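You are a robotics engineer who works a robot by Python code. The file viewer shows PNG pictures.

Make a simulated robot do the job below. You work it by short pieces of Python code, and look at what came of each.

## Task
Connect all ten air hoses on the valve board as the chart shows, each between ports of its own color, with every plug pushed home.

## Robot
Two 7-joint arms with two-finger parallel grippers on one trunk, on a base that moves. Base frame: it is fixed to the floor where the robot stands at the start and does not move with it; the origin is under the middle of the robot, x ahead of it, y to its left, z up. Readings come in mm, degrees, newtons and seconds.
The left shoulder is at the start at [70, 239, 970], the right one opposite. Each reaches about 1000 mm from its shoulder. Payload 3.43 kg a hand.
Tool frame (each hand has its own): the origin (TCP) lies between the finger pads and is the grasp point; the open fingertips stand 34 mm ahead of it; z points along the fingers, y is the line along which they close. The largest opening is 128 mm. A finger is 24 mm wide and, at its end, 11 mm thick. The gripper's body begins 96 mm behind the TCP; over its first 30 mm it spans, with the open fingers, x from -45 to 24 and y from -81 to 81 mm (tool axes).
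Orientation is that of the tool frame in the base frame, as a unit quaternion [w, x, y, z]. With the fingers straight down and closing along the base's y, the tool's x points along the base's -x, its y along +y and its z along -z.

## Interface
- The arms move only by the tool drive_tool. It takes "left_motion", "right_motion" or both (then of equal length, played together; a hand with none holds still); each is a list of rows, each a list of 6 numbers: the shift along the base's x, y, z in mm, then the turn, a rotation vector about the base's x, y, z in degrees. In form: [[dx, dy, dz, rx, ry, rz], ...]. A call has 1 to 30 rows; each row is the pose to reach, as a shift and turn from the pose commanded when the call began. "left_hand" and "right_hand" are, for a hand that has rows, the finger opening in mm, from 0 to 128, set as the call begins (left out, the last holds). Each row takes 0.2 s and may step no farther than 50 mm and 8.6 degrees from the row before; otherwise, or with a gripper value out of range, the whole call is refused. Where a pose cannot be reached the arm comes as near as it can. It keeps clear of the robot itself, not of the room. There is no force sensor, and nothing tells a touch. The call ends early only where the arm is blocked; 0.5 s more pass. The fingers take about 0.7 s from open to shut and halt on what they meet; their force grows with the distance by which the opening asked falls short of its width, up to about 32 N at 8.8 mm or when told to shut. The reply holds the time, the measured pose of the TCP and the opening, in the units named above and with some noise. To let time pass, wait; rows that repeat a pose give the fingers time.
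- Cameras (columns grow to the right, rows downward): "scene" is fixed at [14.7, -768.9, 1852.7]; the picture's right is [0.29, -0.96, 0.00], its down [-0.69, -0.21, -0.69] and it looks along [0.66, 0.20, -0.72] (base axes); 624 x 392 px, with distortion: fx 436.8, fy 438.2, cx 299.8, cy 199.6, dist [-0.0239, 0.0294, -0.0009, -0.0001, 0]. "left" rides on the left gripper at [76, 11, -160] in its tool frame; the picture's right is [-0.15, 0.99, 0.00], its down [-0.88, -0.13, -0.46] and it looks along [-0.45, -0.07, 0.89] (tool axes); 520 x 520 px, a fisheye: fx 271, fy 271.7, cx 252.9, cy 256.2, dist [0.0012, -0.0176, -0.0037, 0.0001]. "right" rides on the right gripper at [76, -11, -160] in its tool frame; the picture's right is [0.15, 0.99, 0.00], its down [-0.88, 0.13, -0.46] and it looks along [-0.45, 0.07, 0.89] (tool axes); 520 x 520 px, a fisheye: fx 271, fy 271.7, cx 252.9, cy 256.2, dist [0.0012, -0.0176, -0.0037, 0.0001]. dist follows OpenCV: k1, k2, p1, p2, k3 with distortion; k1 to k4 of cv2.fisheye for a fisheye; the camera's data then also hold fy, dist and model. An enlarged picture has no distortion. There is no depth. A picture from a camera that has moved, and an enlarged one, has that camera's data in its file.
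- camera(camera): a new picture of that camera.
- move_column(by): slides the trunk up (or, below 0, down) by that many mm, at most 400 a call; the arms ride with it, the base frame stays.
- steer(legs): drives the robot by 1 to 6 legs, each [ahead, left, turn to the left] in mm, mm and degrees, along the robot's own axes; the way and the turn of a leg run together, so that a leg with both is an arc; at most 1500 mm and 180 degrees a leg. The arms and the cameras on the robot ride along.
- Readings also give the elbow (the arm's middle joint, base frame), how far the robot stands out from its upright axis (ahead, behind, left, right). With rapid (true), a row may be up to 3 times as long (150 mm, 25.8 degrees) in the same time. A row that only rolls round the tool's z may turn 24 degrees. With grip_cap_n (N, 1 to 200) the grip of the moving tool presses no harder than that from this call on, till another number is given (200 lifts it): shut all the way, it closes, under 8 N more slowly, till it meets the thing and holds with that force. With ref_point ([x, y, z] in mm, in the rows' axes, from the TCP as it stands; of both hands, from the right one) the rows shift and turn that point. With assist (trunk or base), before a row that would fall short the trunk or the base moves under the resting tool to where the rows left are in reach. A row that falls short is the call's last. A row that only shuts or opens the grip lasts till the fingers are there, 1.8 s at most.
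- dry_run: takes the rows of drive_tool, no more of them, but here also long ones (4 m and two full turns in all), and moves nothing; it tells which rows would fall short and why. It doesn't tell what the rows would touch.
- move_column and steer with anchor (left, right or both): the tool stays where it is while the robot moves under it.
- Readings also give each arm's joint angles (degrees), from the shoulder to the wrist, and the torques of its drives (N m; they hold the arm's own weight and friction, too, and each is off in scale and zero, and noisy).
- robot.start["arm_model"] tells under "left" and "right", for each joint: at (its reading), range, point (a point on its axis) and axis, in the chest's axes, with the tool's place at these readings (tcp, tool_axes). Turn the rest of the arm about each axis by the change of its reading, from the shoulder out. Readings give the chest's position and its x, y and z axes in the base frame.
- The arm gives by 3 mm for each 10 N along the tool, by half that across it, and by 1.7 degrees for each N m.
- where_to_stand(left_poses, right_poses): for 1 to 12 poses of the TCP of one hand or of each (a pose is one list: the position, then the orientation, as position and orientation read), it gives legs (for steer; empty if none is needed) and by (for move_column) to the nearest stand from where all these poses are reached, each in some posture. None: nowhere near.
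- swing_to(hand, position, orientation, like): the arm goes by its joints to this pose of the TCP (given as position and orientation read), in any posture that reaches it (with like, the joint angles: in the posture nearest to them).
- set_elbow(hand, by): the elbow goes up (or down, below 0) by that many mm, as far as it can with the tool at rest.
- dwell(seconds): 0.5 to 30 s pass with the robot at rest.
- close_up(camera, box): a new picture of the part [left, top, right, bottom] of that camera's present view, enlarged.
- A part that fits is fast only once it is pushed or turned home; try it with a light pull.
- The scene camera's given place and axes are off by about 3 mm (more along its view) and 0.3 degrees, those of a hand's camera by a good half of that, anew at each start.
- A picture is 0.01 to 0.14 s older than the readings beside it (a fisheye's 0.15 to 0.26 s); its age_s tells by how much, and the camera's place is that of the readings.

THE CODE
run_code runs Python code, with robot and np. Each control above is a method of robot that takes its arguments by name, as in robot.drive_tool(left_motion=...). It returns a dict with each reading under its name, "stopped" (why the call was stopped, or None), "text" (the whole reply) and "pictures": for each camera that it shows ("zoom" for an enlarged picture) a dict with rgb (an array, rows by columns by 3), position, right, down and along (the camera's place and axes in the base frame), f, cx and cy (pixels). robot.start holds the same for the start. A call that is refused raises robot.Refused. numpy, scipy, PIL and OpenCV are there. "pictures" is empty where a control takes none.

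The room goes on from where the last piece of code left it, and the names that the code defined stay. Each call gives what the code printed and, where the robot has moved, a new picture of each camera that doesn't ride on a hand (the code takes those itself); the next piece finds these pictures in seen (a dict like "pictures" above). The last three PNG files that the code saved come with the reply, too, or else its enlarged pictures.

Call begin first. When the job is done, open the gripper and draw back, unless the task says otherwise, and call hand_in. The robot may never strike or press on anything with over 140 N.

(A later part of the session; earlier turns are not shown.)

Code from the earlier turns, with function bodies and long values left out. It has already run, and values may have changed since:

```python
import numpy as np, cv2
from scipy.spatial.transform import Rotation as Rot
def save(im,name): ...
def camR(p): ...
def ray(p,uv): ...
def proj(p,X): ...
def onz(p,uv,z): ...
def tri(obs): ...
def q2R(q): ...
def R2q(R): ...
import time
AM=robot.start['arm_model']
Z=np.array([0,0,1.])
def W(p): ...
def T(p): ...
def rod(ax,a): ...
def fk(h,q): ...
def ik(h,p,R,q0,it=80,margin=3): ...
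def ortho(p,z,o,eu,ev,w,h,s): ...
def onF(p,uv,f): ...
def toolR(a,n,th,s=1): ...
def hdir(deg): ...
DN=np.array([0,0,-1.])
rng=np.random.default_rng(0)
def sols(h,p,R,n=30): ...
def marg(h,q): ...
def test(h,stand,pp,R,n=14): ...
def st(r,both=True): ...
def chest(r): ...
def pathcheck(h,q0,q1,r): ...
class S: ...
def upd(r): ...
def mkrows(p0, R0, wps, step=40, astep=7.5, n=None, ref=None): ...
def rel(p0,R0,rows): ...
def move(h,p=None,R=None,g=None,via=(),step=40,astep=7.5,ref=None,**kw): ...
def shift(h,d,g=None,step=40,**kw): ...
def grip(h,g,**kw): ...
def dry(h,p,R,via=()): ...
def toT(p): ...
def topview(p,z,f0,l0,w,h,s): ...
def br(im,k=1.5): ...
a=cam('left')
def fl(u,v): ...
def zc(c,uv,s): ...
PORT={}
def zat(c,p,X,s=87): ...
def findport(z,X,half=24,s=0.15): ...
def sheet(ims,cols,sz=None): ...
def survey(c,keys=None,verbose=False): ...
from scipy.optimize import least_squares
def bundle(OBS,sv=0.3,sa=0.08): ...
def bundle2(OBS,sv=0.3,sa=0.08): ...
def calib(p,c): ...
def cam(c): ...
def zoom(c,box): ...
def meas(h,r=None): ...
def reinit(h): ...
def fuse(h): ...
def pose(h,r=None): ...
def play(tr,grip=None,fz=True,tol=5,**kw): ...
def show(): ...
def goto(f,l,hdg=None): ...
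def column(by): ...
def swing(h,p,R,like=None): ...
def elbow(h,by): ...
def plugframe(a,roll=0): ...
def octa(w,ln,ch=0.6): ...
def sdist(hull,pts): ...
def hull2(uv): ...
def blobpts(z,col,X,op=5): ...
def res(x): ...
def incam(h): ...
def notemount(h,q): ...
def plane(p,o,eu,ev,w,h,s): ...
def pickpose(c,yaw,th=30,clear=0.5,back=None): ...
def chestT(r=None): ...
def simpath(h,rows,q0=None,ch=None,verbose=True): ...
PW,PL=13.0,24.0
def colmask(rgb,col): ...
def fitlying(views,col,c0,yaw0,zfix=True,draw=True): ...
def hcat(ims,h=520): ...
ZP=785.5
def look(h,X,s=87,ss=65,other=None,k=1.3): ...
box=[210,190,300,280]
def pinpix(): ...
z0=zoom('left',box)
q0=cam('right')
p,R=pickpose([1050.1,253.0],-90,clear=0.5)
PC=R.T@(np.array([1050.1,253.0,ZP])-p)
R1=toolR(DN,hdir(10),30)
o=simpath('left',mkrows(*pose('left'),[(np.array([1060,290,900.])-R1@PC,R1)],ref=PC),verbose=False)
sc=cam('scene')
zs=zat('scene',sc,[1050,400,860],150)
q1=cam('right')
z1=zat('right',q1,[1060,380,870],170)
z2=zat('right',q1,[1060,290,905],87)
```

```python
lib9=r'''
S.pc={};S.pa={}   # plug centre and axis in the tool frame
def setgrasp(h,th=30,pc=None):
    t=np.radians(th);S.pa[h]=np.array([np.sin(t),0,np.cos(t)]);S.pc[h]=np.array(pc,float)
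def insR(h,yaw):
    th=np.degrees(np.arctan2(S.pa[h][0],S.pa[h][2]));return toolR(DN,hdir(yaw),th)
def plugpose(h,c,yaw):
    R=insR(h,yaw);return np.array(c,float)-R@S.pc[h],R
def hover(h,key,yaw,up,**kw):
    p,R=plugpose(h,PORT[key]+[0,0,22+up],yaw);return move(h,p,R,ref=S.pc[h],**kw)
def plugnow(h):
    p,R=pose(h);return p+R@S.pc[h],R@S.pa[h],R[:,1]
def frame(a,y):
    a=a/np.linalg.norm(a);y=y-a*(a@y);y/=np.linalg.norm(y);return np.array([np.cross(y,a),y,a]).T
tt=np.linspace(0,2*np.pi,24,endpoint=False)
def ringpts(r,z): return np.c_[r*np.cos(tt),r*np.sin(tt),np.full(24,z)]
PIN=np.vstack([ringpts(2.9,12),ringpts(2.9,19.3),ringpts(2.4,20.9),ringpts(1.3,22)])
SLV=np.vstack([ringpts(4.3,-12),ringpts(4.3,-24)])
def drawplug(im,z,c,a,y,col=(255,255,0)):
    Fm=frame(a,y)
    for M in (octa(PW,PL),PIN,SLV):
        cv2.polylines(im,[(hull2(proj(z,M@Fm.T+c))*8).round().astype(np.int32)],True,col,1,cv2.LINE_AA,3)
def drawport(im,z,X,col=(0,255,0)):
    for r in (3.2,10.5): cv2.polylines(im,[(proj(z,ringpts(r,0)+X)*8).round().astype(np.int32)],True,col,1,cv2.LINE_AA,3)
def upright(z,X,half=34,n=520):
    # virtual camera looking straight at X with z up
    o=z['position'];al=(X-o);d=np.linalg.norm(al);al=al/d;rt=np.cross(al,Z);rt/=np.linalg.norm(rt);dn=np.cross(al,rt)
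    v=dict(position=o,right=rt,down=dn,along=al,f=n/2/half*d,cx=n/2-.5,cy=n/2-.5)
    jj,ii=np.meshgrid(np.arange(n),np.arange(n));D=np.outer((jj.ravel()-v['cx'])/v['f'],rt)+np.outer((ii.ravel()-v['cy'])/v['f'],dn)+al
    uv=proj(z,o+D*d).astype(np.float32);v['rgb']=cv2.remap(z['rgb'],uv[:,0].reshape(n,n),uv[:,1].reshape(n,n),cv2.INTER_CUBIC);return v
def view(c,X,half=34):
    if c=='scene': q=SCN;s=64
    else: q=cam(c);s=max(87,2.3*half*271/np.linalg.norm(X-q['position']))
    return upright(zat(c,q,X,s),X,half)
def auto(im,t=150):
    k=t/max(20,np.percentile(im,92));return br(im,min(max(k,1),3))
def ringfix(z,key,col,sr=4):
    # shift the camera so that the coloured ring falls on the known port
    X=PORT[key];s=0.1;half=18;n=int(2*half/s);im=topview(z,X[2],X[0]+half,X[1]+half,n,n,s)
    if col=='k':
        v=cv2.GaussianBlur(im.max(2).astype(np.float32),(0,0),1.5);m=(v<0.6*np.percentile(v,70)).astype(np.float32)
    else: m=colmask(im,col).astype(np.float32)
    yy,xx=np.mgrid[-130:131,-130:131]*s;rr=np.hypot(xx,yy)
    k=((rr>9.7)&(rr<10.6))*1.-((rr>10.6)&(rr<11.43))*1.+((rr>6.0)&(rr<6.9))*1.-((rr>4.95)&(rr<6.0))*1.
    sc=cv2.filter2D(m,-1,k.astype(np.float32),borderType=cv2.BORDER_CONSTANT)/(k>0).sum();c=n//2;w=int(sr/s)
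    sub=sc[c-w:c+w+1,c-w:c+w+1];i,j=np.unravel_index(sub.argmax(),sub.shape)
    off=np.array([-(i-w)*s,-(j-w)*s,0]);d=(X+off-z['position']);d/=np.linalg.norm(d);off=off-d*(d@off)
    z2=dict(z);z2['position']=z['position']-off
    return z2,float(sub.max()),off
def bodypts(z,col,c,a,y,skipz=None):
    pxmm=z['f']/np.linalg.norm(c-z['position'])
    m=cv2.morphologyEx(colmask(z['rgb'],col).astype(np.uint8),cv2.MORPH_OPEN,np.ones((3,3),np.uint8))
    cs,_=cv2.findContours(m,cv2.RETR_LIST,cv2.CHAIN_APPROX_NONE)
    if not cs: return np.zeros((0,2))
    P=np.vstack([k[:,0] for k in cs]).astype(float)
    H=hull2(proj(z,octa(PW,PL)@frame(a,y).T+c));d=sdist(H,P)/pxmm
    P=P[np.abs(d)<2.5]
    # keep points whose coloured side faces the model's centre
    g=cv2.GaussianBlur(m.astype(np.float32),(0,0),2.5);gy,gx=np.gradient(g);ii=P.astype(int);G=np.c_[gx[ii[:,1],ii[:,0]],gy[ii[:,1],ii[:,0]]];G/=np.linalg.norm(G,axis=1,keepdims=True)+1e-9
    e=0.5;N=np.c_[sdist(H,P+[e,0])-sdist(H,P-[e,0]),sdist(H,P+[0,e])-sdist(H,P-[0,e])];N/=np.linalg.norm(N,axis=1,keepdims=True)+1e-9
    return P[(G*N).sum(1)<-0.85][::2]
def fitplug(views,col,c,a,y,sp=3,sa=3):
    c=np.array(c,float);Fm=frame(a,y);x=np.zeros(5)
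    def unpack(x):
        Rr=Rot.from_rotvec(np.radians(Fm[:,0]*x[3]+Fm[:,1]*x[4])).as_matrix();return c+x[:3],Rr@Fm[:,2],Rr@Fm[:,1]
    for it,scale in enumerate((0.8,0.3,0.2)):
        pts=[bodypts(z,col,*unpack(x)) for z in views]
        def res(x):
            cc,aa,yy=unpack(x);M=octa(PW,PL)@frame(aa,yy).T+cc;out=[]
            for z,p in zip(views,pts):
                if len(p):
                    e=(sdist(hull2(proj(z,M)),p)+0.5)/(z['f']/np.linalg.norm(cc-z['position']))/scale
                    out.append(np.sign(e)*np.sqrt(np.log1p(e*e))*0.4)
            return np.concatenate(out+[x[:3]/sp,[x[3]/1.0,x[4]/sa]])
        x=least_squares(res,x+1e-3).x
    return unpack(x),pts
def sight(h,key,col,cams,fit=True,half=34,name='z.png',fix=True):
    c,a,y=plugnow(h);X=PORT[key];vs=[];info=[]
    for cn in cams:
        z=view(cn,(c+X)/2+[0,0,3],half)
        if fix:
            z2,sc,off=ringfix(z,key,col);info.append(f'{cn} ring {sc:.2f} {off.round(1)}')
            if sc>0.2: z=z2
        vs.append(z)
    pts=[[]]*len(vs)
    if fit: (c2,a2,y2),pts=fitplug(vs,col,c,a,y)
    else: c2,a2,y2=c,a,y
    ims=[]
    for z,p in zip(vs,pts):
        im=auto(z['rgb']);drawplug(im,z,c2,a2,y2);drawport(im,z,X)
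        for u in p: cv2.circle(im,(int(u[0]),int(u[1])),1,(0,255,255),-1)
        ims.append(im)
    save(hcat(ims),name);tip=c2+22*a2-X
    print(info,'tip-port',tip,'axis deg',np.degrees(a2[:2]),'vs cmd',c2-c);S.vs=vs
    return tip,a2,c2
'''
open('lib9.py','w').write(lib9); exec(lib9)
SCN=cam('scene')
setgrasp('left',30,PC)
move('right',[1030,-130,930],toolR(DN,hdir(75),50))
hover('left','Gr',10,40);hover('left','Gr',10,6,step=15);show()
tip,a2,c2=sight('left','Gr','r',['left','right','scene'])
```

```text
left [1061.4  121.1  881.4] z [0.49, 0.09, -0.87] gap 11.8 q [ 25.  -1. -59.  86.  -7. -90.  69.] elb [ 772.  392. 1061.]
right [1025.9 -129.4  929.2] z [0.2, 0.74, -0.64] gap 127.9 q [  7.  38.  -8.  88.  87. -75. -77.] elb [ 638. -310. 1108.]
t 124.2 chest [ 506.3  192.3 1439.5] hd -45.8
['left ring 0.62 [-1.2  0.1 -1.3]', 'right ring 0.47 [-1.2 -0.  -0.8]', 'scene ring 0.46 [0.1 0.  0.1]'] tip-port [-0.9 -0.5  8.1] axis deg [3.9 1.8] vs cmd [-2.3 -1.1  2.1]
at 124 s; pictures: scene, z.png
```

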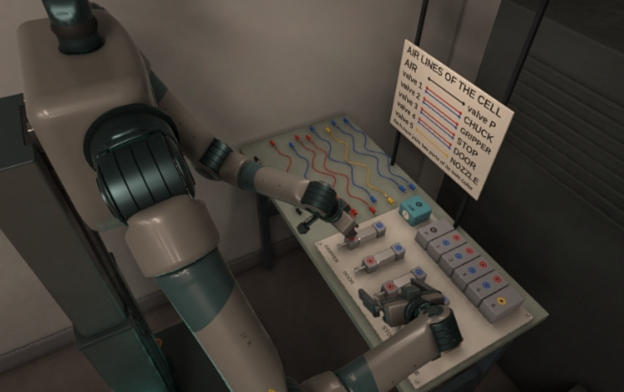

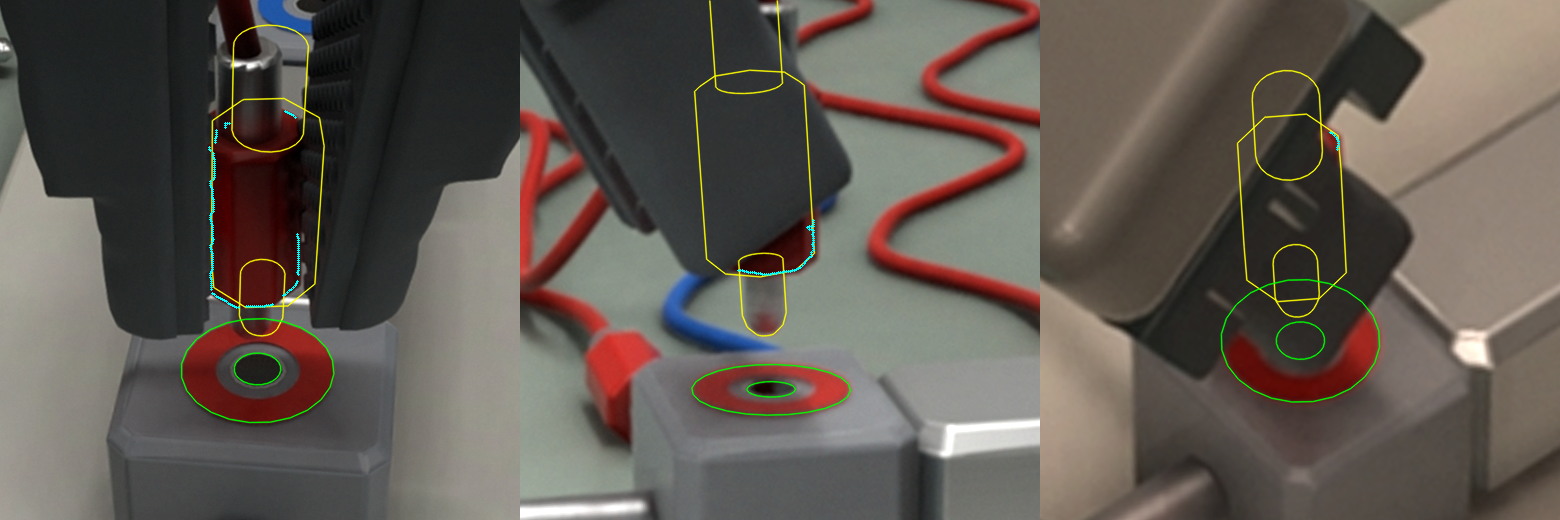

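```python
def force(h,tau0):
    q=S.r[h+'_joint angles'];p,R,P,A=fk(h,q);J=np.cross(A,p+R@S.pc[h]-P)/1000
    d=np.array(S.r[h+'_joint torques'])-tau0;w=np.array([1,1,1,1,2,2,3.])
    f=np.linalg.lstsq(J*w[:,None],d*w,rcond=None)[0];return chestT()[1]@f
CALV=[(S.vs,pose('left'))]
shift('left',[1.0,0,-4],step=4,fz=False);tau0=np.array(S.r['left_joint torques'])
shift('left',[0,0,-7.5],step=2.5,fz=False);print(meas('left')[0]-pose('left')[0],force('left',tau0))
tip,a2,c2=sight('left','Gr','r',['left','right'],fit=False)
```

```text
[-1.4 -0.2  2.1] [-0.9  0.2 -6.7]
['left ring 0.38 [-0.6  0.2 -0.6]', 'right ring 0.41 [-1.8  0.2 -0.5]'] tip-port [ 0.9 -0.2 -5.5] axis deg [0. 0.] vs cmd [0. 0. 0.]
at 126 s; pictures: scene, z.png
```

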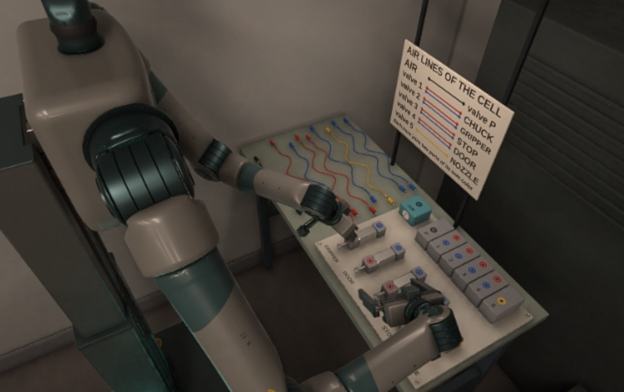

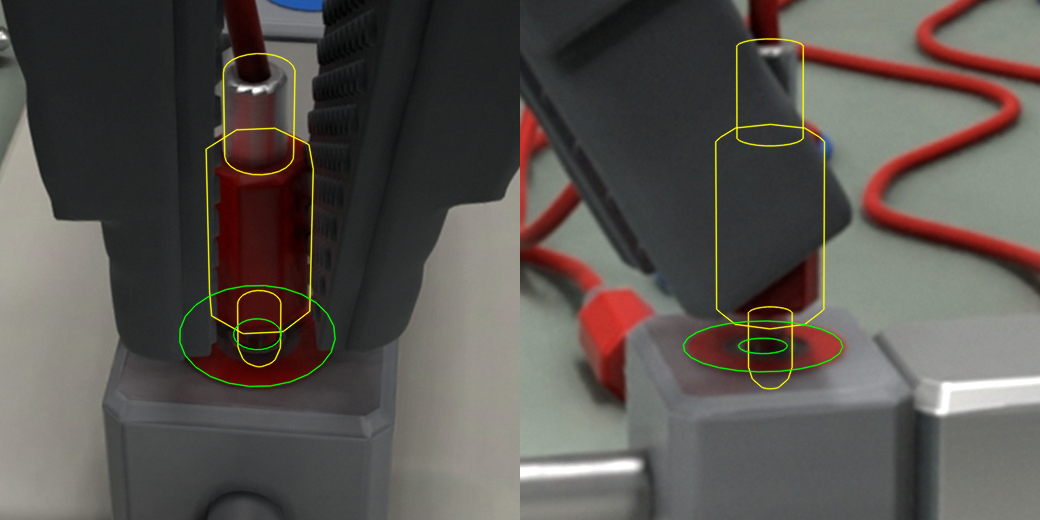

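```python
ims=[]
for d in (3,2.5,2,2):
    shift('left',[0,0,-d],step=2.5,fz=False);print(d,pose('left')[0],meas('left')[0]-pose('left')[0],force('left',tau0),S.r['left_finger_gap'])
    X=PORT['Gr']+[0,0,12]
    ims.append(np.vstack([auto(view('left',X,24)['rgb']),auto(view('right',X,24)['rgb'])]))
save(cv2.resize(np.hstack(ims),None,fx=.75,fy=.75,interpolation=cv2.INTER_AREA),'z.png')
```

```text
3 [1062.6  121.7  867.1] [-0.3  0.1  2.9] [  1.5  -1.3 -10.1] 11.8
2.5 [1062.6  121.7  864.6] [-2.1 -0.   1.1] [  2.    0.5 -10.1] 11.8
2 [1062.6  121.7  862.6] [-2.1 -0.   3.1] [  1.4  -0.7 -10.3] 11.8
!!  left off [-2.2 -0.2  5. ] 0.5deg | ["left joints allow a turn about the tool's z of: [310.0, -40.0]"]
2 [1060.4  121.5  865.6] [0. 0. 0.] [  2.5  -2.1 -14.9] 11.8
at 128 s; pictures: scene, z.png
```

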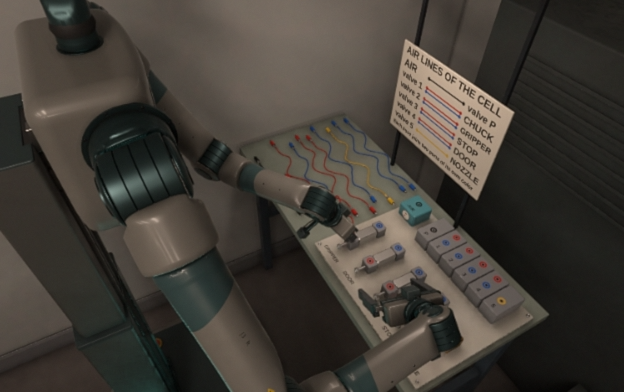

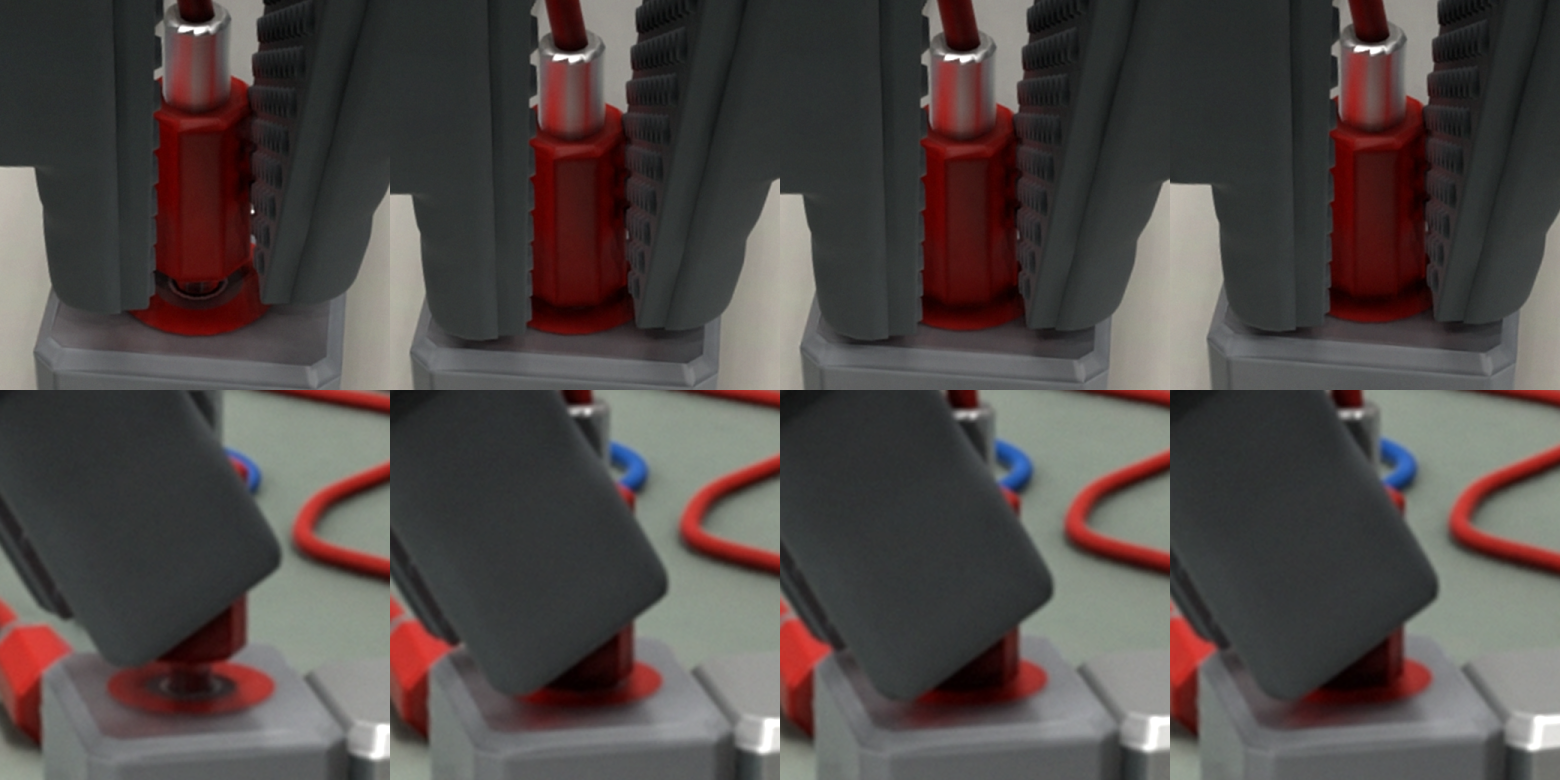

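```python
S.cmd['left']=(np.array([1062.6,121.7,860.6]),insR('left',10));S.n['left']=5
ims=[]
for d,dx in ((5,-1.5),(2.5,0),(2,0)):
    shift('left',[dx,0,d],step=2.5,fz=False,tol=12);print(d,pose('left')[0],meas('left')[0]-pose('left')[0],force('left',tau0),S.r['left_finger_gap'])
    X=PORT['Gr']+[0,0,12]
    ims.append(np.vstack([auto(view('left',X,24)['rgb']),auto(view('right',X,24)['rgb'])]))
save(cv2.resize(np.hstack(ims),None,fx=.75,fy=.75,interpolation=cv2.INTER_AREA),'z.png')
```

```text
5 [1061.1  121.7  865.6] [-0.7 -0.1  0. ] [-3.9  0.3 -4.6] 11.8
2.5 [1061.1  121.7  868.1] [-0.7 -0.  -2.4] [-5.4  1.1  0.6] 11.8
2 [1061.1  121.7  870.1] [-0.6  0.1 -4.3] [-6.7  2.3  5.3] 11.8
at 130 s; pictures: scene, z.png
```

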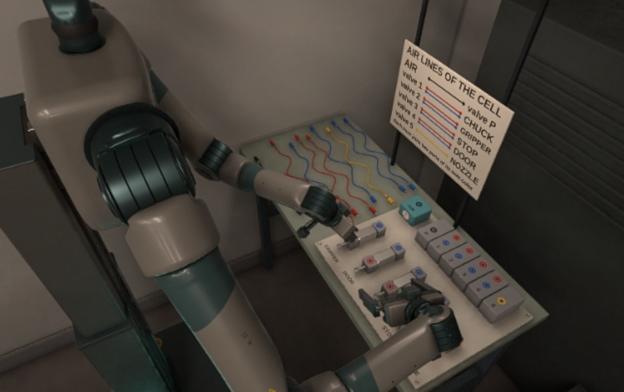

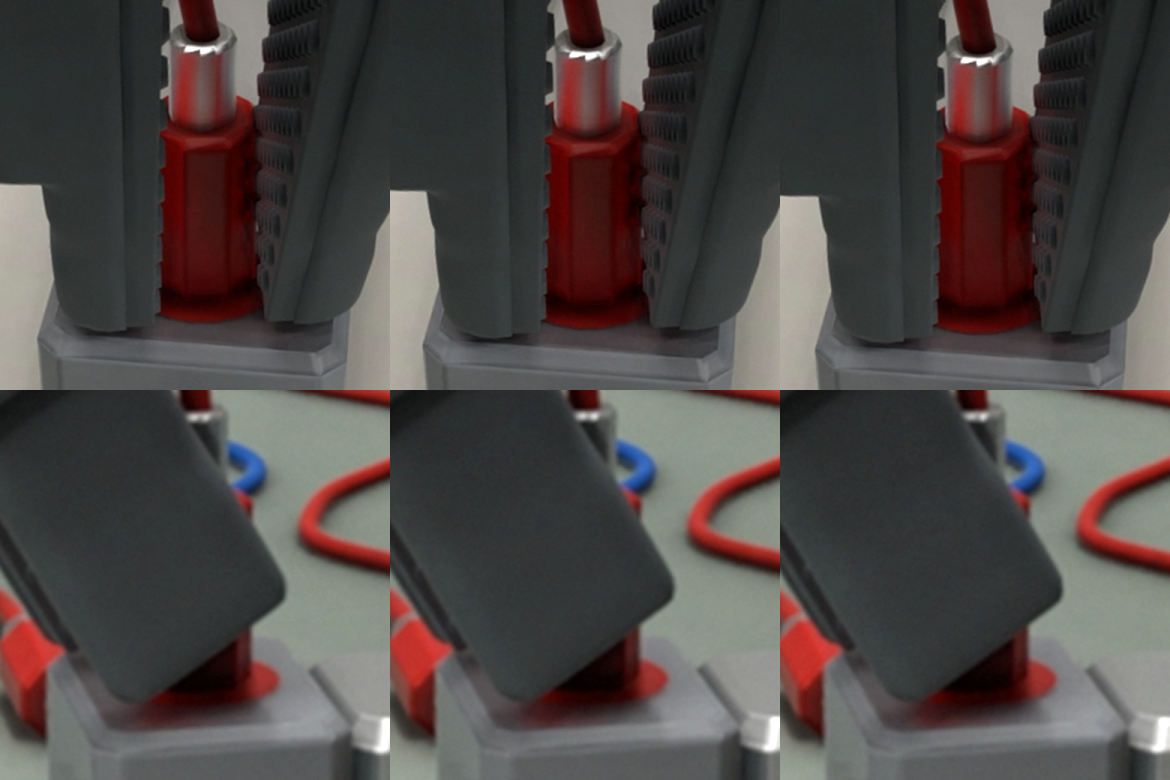

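```python
shift('left',[0,0,-4.5],step=2.5,fz=False,tol=12)
p,R=meas('left');print('face in tool',R.T@(PORT['Gr']-p))
REFZ={'left':zoom('left',box)}
print(grip('left',24))
R=pose('left')[1];shift('left',-R[:,2]*25,step=10,fz=False);
X=PORT['Gr']+[0,0,18];v1=view('left',X,30);v2=view('right',X,30);v3=view('scene',X,30)
shift('left',-R[:,2]*60+[0,0,20]);show()
zs=zat('scene',SCN,[1100,350,820],150)
ims=[]
for v in (v1,v2,v3):
    im=auto(v['rgb']);drawplug(im,v,PORT['Gr']+[0,0,12],DN,R[:,1]);drawport(im,v,PORT['Gr']);ims.append(im)
save(hcat(ims),'z.png');save(br(zs['rgb']),'s.png')
```

```text
face in tool [-0.8 -0.1 43.4]
23.8
left [1022.7  113.3  957.9] z [0.49, 0.09, -0.87] gap 23.8 q [  25.   -2.  -60.  100.   -8. -104.   68.] elb [ 772.  387. 1057.]
right [1024.5 -129.   930.1] z [0.19, 0.74, -0.64] gap 127.9 q [  7.  38.  -8.  88.  87. -75. -77.] elb [ 640. -309. 1106.]
t 133.1 chest [ 506.6  192.4 1438.6] hd -45.8
at 133 s; pictures: scene, z.png, s.png
```

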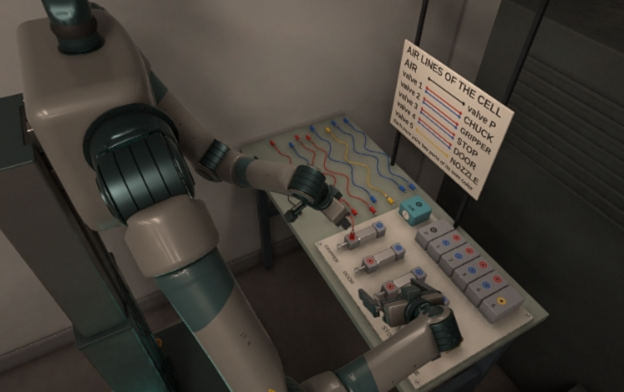

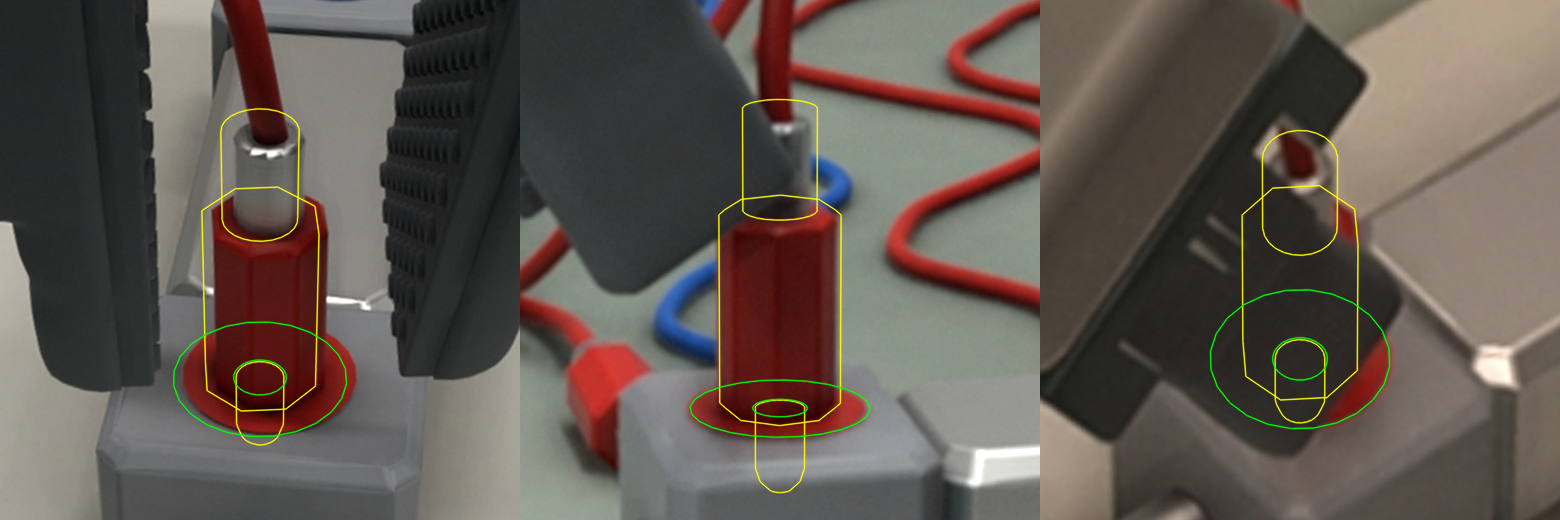

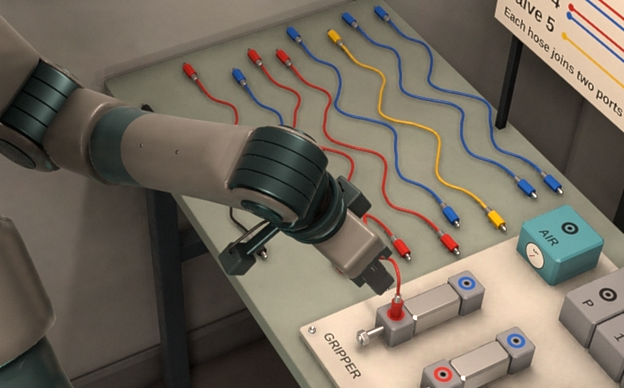

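```python
move('left',[1000,300,1000],toolR(DN,hdir(0),25),via=[(np.array([980,150,990.]),pose('left')[1])])
move('left',[1130,420,1000],toolR(DN,hdir(0),12),g=128);show()
q=cam('left');q2=cam('right');z1=zat('right',q2,[1080,250,850],200)
save(hcat([br(topview(q,ZP,1450,780,700,520,1.0),1.5),br(z1['rgb'][::-1,::-1],1.2)]),'z.png')
```

```text
left [1128.4  419.3 1000. ] z [0.21, -0.0, -0.98] gap 127.6 q [  34.   28.  -36.  101.   36. -102.   38.] elb [ 817.  615. 1133.]
right [1025.  -127.6  929. ] z [0.19, 0.74, -0.65] gap 127.9 q [  7.  38.  -8.  88.  87. -75. -77.] elb [ 636. -309. 1107.]
t 136.5 chest [ 505.8  194.7 1438.4] hd -45.8
at 137 s; pictures: scene, z.png
```

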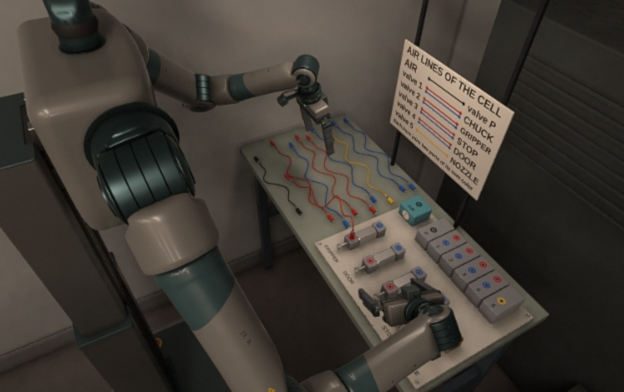

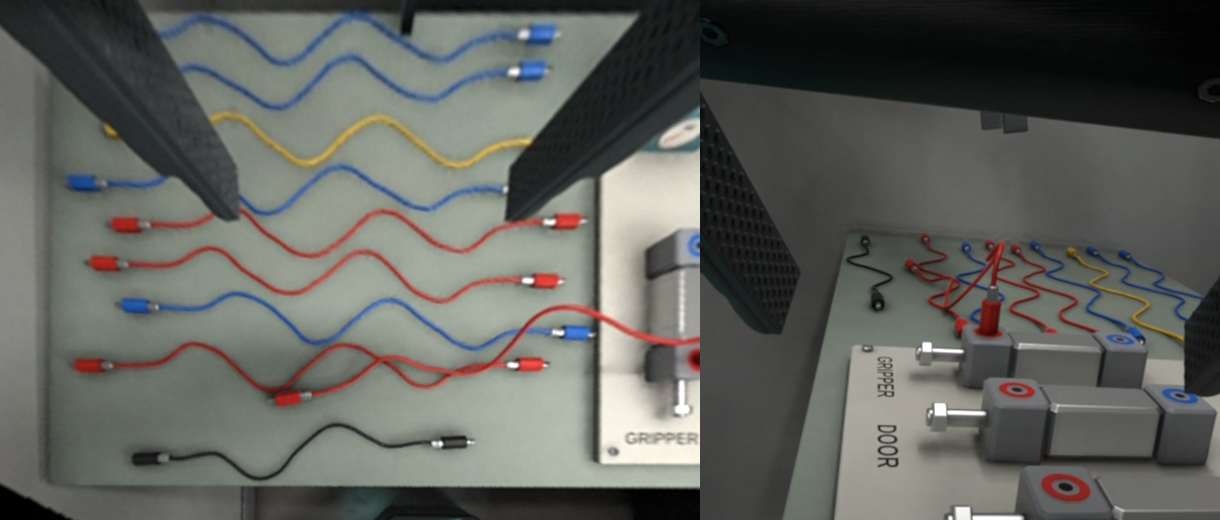

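```python
PW,PL=12.2,22.6
def ikbest(h,p,R,stand,hdg,q0,n=6):
    C=Rot.from_euler('z',hdg,degrees=True).as_matrix();c=np.array(stand,float);best=None
    pp=C.T@(p-c);RR=C.T@R
    for i in range(n):
        q,ok=ik(h,pp,RR,np.array(q0)+(rng.normal(0,20,7) if i else 0),it=60,margin=1)
        if not ok: continue
        # null-space climb on joint margin
        for k in range(25):
            t,Rr,P,A=fk(h,q);J=np.r_[np.cross(A,t-P).T,300*A.T];nv=np.linalg.svd(J)[2][-1]
            rg=AM[h]['rg'];cost=lambda q:np.sum(np.exp(-(q-rg[:,0])/10)+np.exp(-(rg[:,1]-q)/10))
            sg=1 if cost(q+nv*4)<cost(q-nv*4) else -1
            q2,ok2=ik(h,pp,RR,q+sg*nv*4,it=6,margin=1)
            if not ok2 or cost(q2)>=cost(q): break
            q=q2
        m=marg(h,q)
        if best is None or m>best[0]: best=(m,q,C@fk(h,q)[2][3]+c)
        if m>15: break
    return best
def fmt(b): return 'none' if b is None else f'm={b[0]:.0f} q={b[1].round()} elb={b[2].round()}'
t0=time.time()
for stand,hdg in (([640,350,1400],0),([640,350,1300],0),([620,330,1400],20),([620,330,1300],20),([620,330,1200],20),([620,250,1300],30)):
    for th in (30,40):
        p,R=pickpose([1308,232],-90,th)
        print(stand,hdg,th,fmt(ikbest('right',p,R,stand,hdg,[50,-10,-60,60,0,-90,60],3)))
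print(time.time()-t0)
```

```text
[640, 350, 1400] 0 30 none
[640, 350, 1400] 0 40 none
[640, 350, 1300] 0 30 none
[640, 350, 1300] 0 40 m=8 q=[  64.  -15. -107.   24.   54. -101.  -41.] elb=[1068.  253. 1115.]
[620, 330, 1400] 20 30 none
[620, 330, 1400] 20 40 m=21 q=[  57.    2. -107.   23.   60.  -93.  -34.] elb=[1095.  266. 1163.]
[620, 330, 1300] 20 30 m=11 q=[  69.    5. -126.   41.   76. -104.  -25.] elb=[1140.  255. 1133.]
[620, 330, 1300] 20 40 m=17 q=[  74.   12. -124.   55.   80.  -98.  -20.] elb=[1166.  210. 1170.]
[620, 330, 1200] 20 30 m=9 q=[  84.    9. -133.   61.   89. -106.  -18.] elb=[1177.  233. 1137.]
[620, 330, 1200] 20 40 m=14 q=[  87.   15. -128.   69.   88. -101.  -16.] elb=[1188.  189. 1160.]
[620, 250, 1300] 30 30 m=10 q=[  70.    8. -127.   40.   84. -105.  -22.] elb=[1157.  244. 1136.]
[620, 250, 1300] 30 40 m=17 q=[  75.   16. -125.   55.   85.  -98.  -15.] elb=[1189.  200. 1173.]
1.0655553340911865
at 137 s; pictures: none, as the robot has not moved
```

```python
tt=np.linspace(0,2*np.pi,24,endpoint=False)
def octa(w,ln,ch=0.6):
    t=np.radians(22.5+45*np.arange(8));out=[]
    for z,ww in ((-ln/2,w/2-ch),(-ln/2+ch,w/2),(ln/2-ch,w/2),(ln/2,w/2-ch)):
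        r=ww/np.cos(np.pi/8);out.append(np.c_[r*np.cos(t),r*np.sin(t),np.full(8,z+12-ln/2)])
    return np.vstack(out)
SLV=np.vstack([ringpts(3.7,-10.6),ringpts(3.7,-21.2)])
PIN=np.vstack([ringpts(2.8,12),ringpts(2.8,19.3),ringpts(2.3,20.8),ringpts(1.2,21.7)])
elbow('left',-80)
play({'left':mkrows(*pose('left'),[(np.array([1060,380,1080.]),toolR(DN,hdir(-20),40))]),'right':mkrows(*pose('right'),[(np.array([1000,-130,1090.]),toolR(DN,hdir(20),45))])});show()
column(-110);goto(615,190);show()
p,R=pickpose([1308,232],-90)
Rh=toolR([0,-1,0.3],DN,30)
rows=mkrows(*pose('left'),[(p+[0,15,60],R),(p,R),(p+[-10,30,80],R),(np.array([1200,400,1100.]),Rh),(np.array([1150,350,1190.]),Rh)],step=60,astep=20)
o=simpath('left',rows)
```

```text
left [1059.5  381.1 1080.7] z [0.6, -0.22, -0.77] gap 127.6 q [ 10.  10.  -7. 132.  17. -99.  -1.] elb [ 682.  500. 1025.]
right [1002.5 -128.8 1091.3] z [0.66, 0.25, -0.71] gap 127.9 q [ -4.  33.   5. 136.  40. -81.   3.] elb [ 571. -281. 1083.]
t 141.1 chest [ 505.5  194.4 1440.2] hd -45.8
!! the arm was blocked; the commanded pose is now the measured one
!! stopped in leg 1: the robot was blocked; the commanded pose is now the measured one
left [1078.8  379.2 1020.9] z [0.6, -0.22, -0.77] gap 127.6 q [  9.   9.  -7. 131.  17. -98.  -2.] elb [694. 497. 974.]
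right [1021.9 -130.5 1029.4] z [0.66, 0.25, -0.71] gap 127.9 q [ -5.  32.   5. 135.  39. -80.   2.] elb [ 588. -282. 1029.]
t 144.6 chest [ 525.6  193.8 1386.7] hd -45.5
True [  16.    3.   -3.  120.   16. -105.    8.] [744. 449. 984.]
True [  22.   -3.    2.  107.   16. -109.   17.] [ 788.  410. 1003.]
True [  29.   -7.    9.   92.   16. -110.   27.] [ 830.  384. 1030.]
True [  36.   -9.   17.   75.   16. -108.   37.] [ 871.  373. 1062.]
True [  44.   -8.   26.   54.   17. -102.   46.] [ 914.  384. 1102.]
False [ 59.   1.  34.  10.  19. -82.  52.] [ 979.  454. 1193.]
False [ 50.  -4.  37.  29.  26. -89.  70.] [ 943.  418. 1133.]
False [ 48.  -4.  34.  29.  28. -87.  70.] [ 933.  415. 1121.]
False [ 46.  -4.  30.  29.  32. -84.  69.] [ 924.  413. 1110.]
False [ 48.  -2.  27.  29.  35. -87.  71.] [ 933.  426. 1120.]
False [ 50.  -0.  24.  29.  39. -90.  73.] [ 942.  439. 1133.]
False [ 61.   6.  25.   5.  42. -86.  65.] [ 981.  489. 1205.]
False [ 62.   9.  27.   5.  43. -92.  65.] [ 983.  507. 1215.]
False [ 64.  11.  30.   5.  42. -99.  65.] [ 984.  526. 1226.]
False [  65.   13.   34.    5.   41. -105.   66.] [ 984.  545. 1238.]
False [  67.   15.   39.    5.   40. -111.   68.] [ 983.  563. 1250.]
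False [  69.   16.  -13.    5.   92. -112.   72.] [ 997.  537. 1271.]
False [  75.   15.  -78.    5.  155. -112.   74.] [1005.  512. 1282.]
at 145 s; pictures: scene
```

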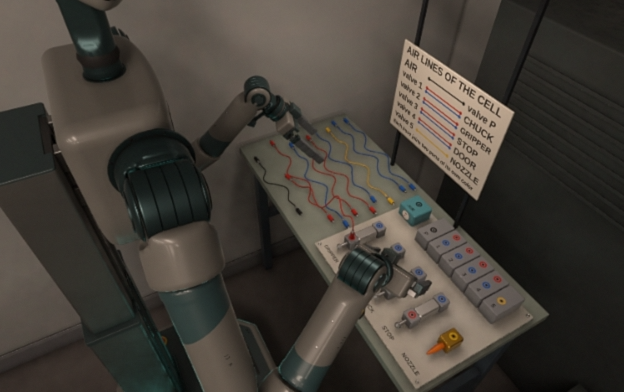

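```python
print(S.r['right_joint torques'],S.r['left_joint torques'],S.r['stands out'])
zs=zoom('scene',[200,280,380,392])
column(55);print(S.r['right_joint torques'])
elbow('right',-60);show();print(S.r['stands out'])
q=cam('right');ql=cam('left')
save(hcat([br(zs['rgb'],2),br(q['rgb'],1.6),br(ql['rgb'],1.6)]),'z.png')
```

```text
[6.57, 13.12, 5.4, 4.49, -0.1, 0.76, -0.04] [10.5, 3.47, 2.81, 7.77, -0.17, 0.77, -0.07] [608.0, 299.0, 368.0, 553.0]
[6.99, 11.86, 5.13, 5.33, -0.07, 0.7, 0.02]
left [1078.8  379.9 1076.3] z [0.6, -0.22, -0.77] gap 127.6 q [  9.  10.  -7. 131.  17. -98.  -2.] elb [ 693.  500. 1030.]
right [1022.3 -129.7 1086.1] z [0.66, 0.25, -0.71] gap 127.9 q [ -0.  12.  19. 135.  36. -96. -18.] elb [ 616. -152. 1025.]
t 147.2 chest [ 524.2  194.  1441.1] hd -45.5
[608.0, 299.0, 368.0, 427.0]
at 147 s; pictures: scene, z.png
```

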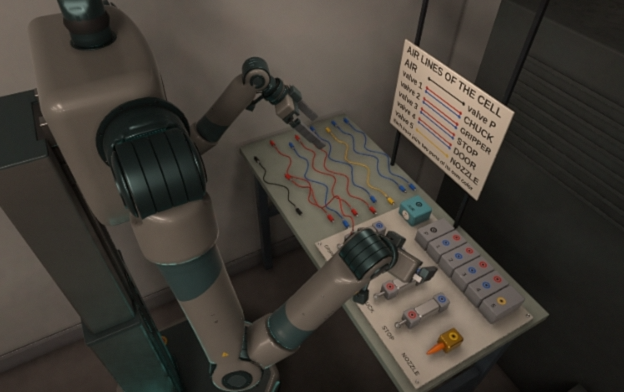

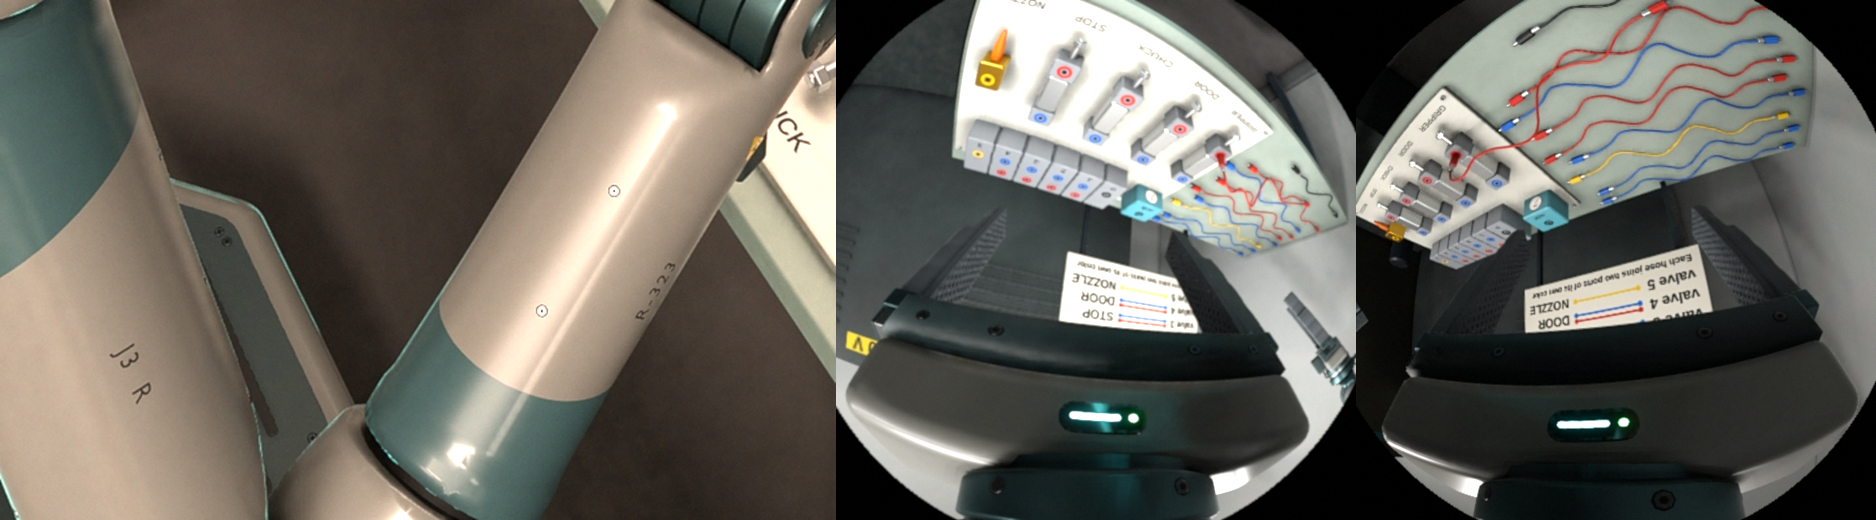

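```python
Rc=toolR(DN,hdir(-60),25)
o=simpath('right',mkrows(*pose('right'),[(np.array([950,-200,1060.]),Rc)],step=60,astep=20))
if all(k[1] for k in o) and min(k[2][1] for k in o)>-220:
    move('right',np.array([950,-200,1060.]),Rc);show()
    qa=cam('right');save(br(cv2.resize(qa['rgb'],None,fx=2,fy=2,interpolation=cv2.INTER_CUBIC),1.6),'z.png')
```

```text
True [  -0.    8.   18.  138.   23. -100.   -7.] [ 617. -116. 1019.]
True [   1.    4.   17.  140.    9. -105.    2.] [ 627.  -85. 1016.]
True [   3.    1.   16.  140.   -4. -111.   10.] [ 644.  -59. 1016.]
True [  10.  -12.   23.  139.  -23. -112.    4.] [ 690.   33. 1032.]
True [  14.  -17.   27.  135.  -37. -112.    8.] [ 721.   64. 1048.]
left [1078.2  376.7 1075.9] z [0.6, -0.22, -0.77] gap 127.6 q [  9.  10.  -7. 131.  17. -98.  -2.] elb [ 693.  500. 1030.]
right [ 951.6 -200.5 1061.5] z [0.21, -0.37, -0.9] gap 127.9 q [  43.   63.  -67.  136.   41. -106.  125.] elb [ 744. -418. 1285.]
t 153.8 chest [ 526.1  192.2 1441.5] hd -45.5
at 154 s; pictures: scene, z.png
```

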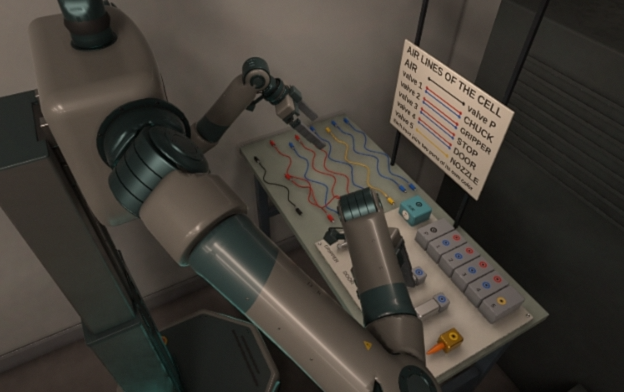

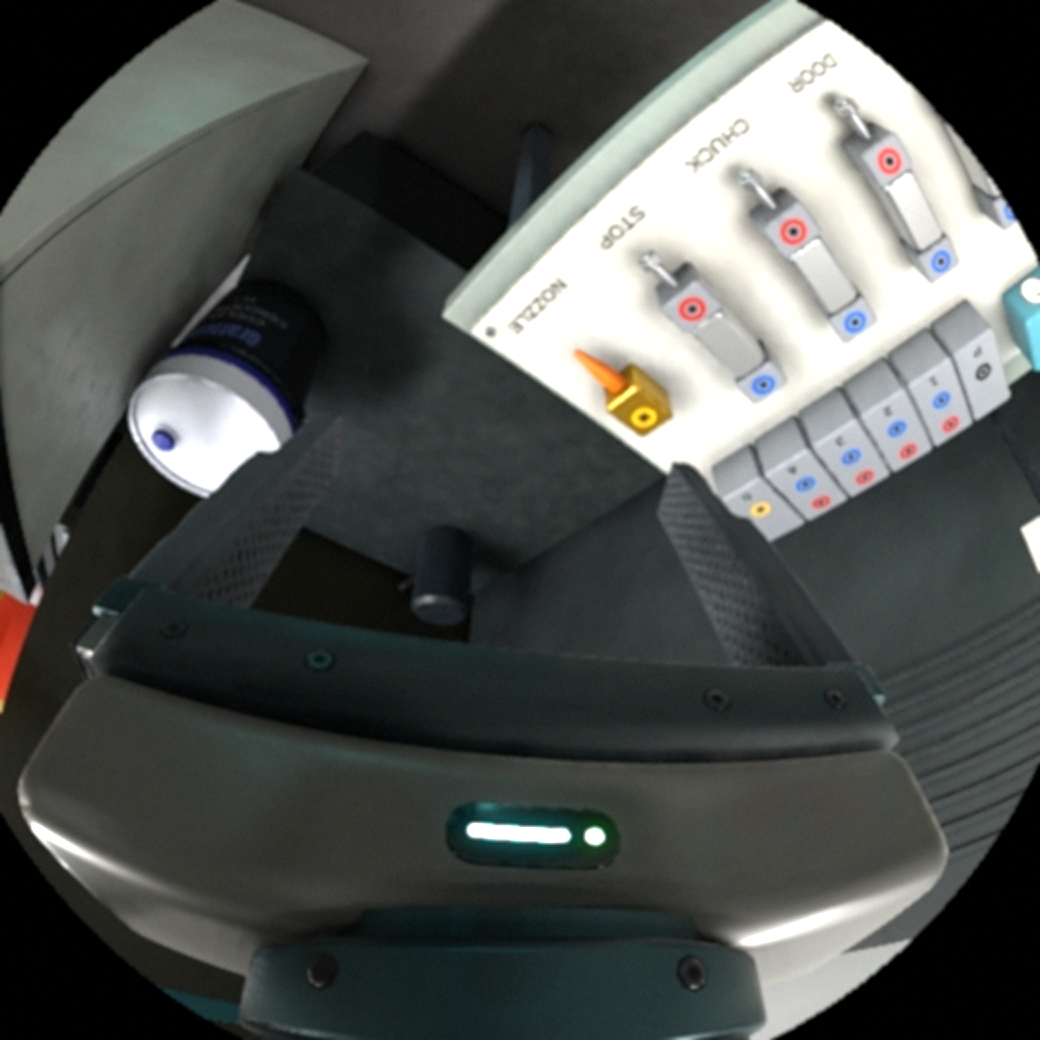

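```python
print('floor corner',onz(qa,[(184,31)],0))
aT=toT(a) if 'position' in a and False else None
ql=calib(toT(robot.start['pictures']['scene']),'scene')
# vertical edge from this picture: point on it
d=ray(qa,[(110,0.5)])[0];print(qa['position'],d)
for uv in [(17,298),(8,280),(0,262)]:
    print(uv,onF(dict(qa,position=W(qa['position']),right=W(qa['right']),down=W(qa['down']),along=W(qa['along'])),[uv],645))
zq=zoom('right',[0,150,160,360]);save(br(zq['rgb'],2),'z.png')
```

```text
floor corner [[ 635.  -347.5    0. ]]
[ 872.8  -86.8 1172. ] [-0.5 -0.2 -0.9]
(17, 298) [[ 645.  -874.7  976.4]]
(8, 280) [[ 645.  -728.3  985.4]]
(0, 262) [[ 645.  -624.5  991.6]]
at 154 s; pictures: z.png
```

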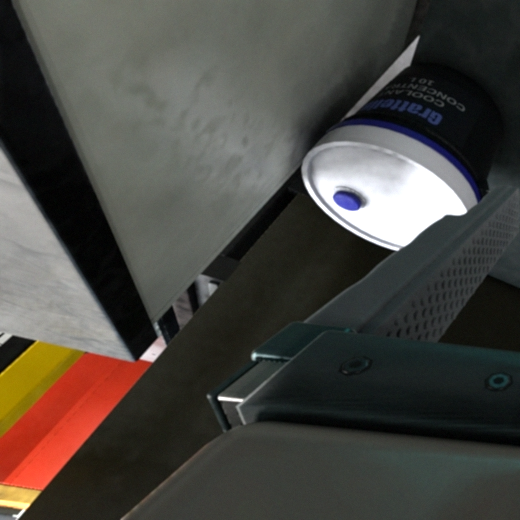

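```python
goto(615,190);show()
rows=mkrows(*pose('right'),[(np.array([1150,-130,1050.]),toolR(DN,hdir(10),45))])
k=len(rows)//2
play({'right':rows[:k]});show();play({'right':rows[k:]});show()
```

```text
left [1167.   371.8 1075.4] z [0.6, -0.22, -0.77] gap 127.6 q [  9.  10.  -7. 131.  17. -98.  -2.] elb [ 781.  494. 1027.]
right [1040.2 -207.3 1063. ] z [0.22, -0.37, -0.9] gap 127.9 q [  43.   63.  -67.  136.   41. -106.  125.] elb [ 835. -420. 1291.]
t 155.8 chest [ 612.8  186.7 1441.6] hd -45.8
left [1167.4  372.6 1076.5] z [0.6, -0.22, -0.77] gap 127.6 q [  9.  10.  -7. 131.  17. -98.  -2.] elb [ 781.  494. 1031.]
right [1094.7 -168.8 1057.1] z [0.54, -0.2, -0.82] gap 127.9 q [ 43.  64. -73. 137.  22. -88.  98.] elb [ 827. -425. 1290.]
t 157.3 chest [ 615.5  186.7 1442. ] hd -45.8
left [1167.3  372.6 1076.5] z [0.6, -0.22, -0.77] gap 127.6 q [  9.  10.  -7. 131.  17. -98.  -2.] elb [ 781.  492. 1027.]
right [1148.8 -130.2 1045.8] z [0.7, 0.12, -0.71] gap 127.9 q [ 44.  67. -79. 130.  12. -56.  73.] elb [ 813. -439. 1307.]
t 159.0 chest [ 614.6  186.1 1442.7] hd -45.8
at 159 s; pictures: scene
```

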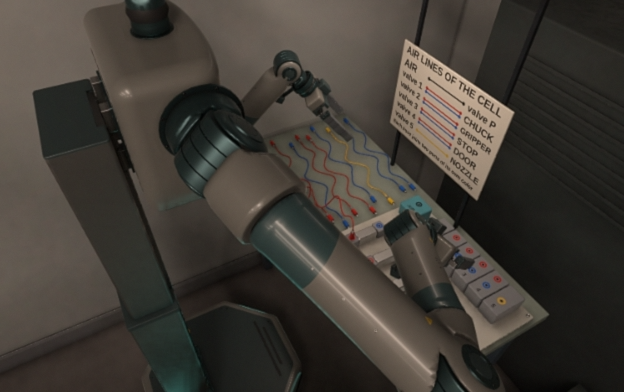

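```python
lib10=r'''
def elbclear(h,e):
    # clearance of the elbow (radius 85) to wall, counter, table
    d=[750-e[1]-85]
    d.append(np.linalg.norm(np.maximum([e[0]-655,e[1]+330,e[2]-1000],0))-85)
    d.append(np.linalg.norm(np.maximum([960-e[0],0,e[2]-850],0))-85)
    return min(d)
def check(h,rows,mmin=7,emin=25,verbose=False):
    o=simpath(h,rows,verbose=verbose)
    m=min(marg(h,k[0]) for k in o);e=min(elbclear(h,k[2]) for k in o);ok=all(k[1] for k in o)
    good=ok and m>=mmin and e>=emin
    if not good:
        i=int(np.argmin([marg(h,k[0]) for k in o]));print('CHECK',h,'ik',ok,'margin',round(m),'at',i,o[i][0].round(),'elbow clear',round(e),'end',o[-1][0].round(),o[-1][2].round())
    return good
class Halt(Exception): pass
def go(wp,g=None,step=40,astep=7.5,ref=None,chunk=10,mmin=7,**kw):
    # wp: {hand:[(p,R),...]} ; checked and played in chunks
    tr={}
    for h,w in wp.items():
        rf=ref.get(h) if isinstance(ref,dict) else ref
        tr[h]=mkrows(*pose(h),[(np.array(p,float),R) for p,R in w],step,astep,ref=rf)
    n=max(len(v) for v in tr.values())
    if len(tr)==2:
        for h,w in wp.items():
            if len(w)==1:
                rf=ref.get(h) if isinstance(ref,dict) else ref
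                tr[h]=mkrows(*pose(h),[(np.array(w[0][0],float),w[0][1])],n=[n],ref=rf)
    tr={h:v+[v[-1]]*(n-len(v)) for h,v in tr.items()}
    nch=int(np.ceil(n/chunk));sz=int(np.ceil(n/nch))
    for i in range(0,n,sz):
        for h,v in tr.items():
            if not check(h,v[i:],mmin): raise Halt()
        if not play({h:v[i:i+sz] for h,v in tr.items()},g if i==0 else None,**kw): show();raise Halt()
'''
open('lib10.py','w').write(lib10); exec(lib10)
elbow('right',-255);show()
go({'right':[([1180,-130,1090],toolR(DN,hdir(10),50))],'left':[([1200,360,1090],toolR(DN,hdir(-30),45))]})
print([elbclear(h,T(S.r[h+'_elbow'])-[0,0,110]) for h in ('left','right')])
if min(elbclear(h,T(S.r[h+'_elbow'])-[0,0,110]) for h in ('left','right'))>30: column(-110)
show()
p,R=pickpose([1308,232],-90)
Rh=toolR([0,-1,0.3],DN,30)
rows=mkrows(*pose('left'),[(p+[0,15,60],R),(p,R),(p+[-10,30,80],R),(np.array([1200,400,1100.]),Rh),(np.array([1150,350,1190.]),Rh)],step=60,astep=20)
o=simpath('left',rows)
```

```text
left [1167.4  372.9 1076.3] z [0.6, -0.22, -0.77] gap 127.6 q [  9.  10.  -7. 131.  17. -98.  -2.] elb [ 783.  491. 1030.]
right [1150.2 -129.7 1047.3] z [0.7, 0.12, -0.71] gap 127.9 q [ -2.  26.  -1. 130.  25. -78.   9.] elb [ 696. -245. 1056.]
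t 162.2 chest [ 615.1  186.6 1442.1] hd -45.8
[np.float64(89.34834637760275), np.float64(27.617521105066785)]
left [1200.   359.8 1089.6] z [0.61, -0.35, -0.71] gap 127.6 q [ 12.  12.  -6. 126.  27. -92.  -9.] elb [ 804.  511. 1039.]
right [1179.2 -129.4 1089.6] z [0.75, 0.13, -0.65] gap 127.9 q [  3.  27.  -1. 130.  26. -78.   9.] elb [ 727. -244. 1063.]
t 163.8 chest [ 615.5  187.  1442.1] hd -45.8
True [ 15.   6.  -4. 119.  25. -98.   2.] [ 831.  470. 1040.]
True [  19.    1.   -0.  110.   24. -103.   11.] [ 855.  435. 1047.]
True [  22.   -3.    5.  100.   23. -106.   21.] [ 878.  406. 1058.]
True [  26.   -6.   10.   89.   23. -107.   30.] [ 902.  386. 1073.]
True [  30.   -8.   17.   76.   23. -106.   38.] [ 927.  375. 1090.]
True [  35.   -8.   24.   62.   24. -103.   47.] [ 953.  377. 1110.]
True [ 40.  -6.  31.  44.  25. -96.  55.] [ 983.  394. 1134.]
False [ 48.  -0.  37.  17.  28. -84.  61.] [1020.  440. 1172.]
False [ 43.  -3.  36.  25.  29. -86.  62.] [ 997.  420. 1147.]
False [ 41.  -3.  34.  25.  31. -84.  61.] [ 988.  416. 1137.]
False [ 43.  -2.  32.  25.  33. -87.  63.] [ 998.  427. 1147.]
True [ 43.  -2.  33.  31.  33. -92.  66.] [ 998.  427. 1147.]
True [  38.   -4.   35.   49.   35. -105.   71.] [ 970.  411. 1120.]
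True [  34.   -3.   31.   60.   45. -112.   79.] [ 949.  420. 1102.]
True [  29.    4.   20.   69.   65. -111.   90.] [ 920.  465. 1084.]
True [  27.    8.   18.   76.   76. -112.   98.] [ 903.  494. 1078.]
True [  25.   12.   17.   82.   86. -112.  105.] [ 890.  521. 1076.]
True [  23.   10.   17.   94.   89. -112.  116.] [ 879.  507. 1067.]
True [  23.    8.   17.  104.   91. -112.  126.] [ 878.  493. 1063.]
at 164 s; pictures: scene
```

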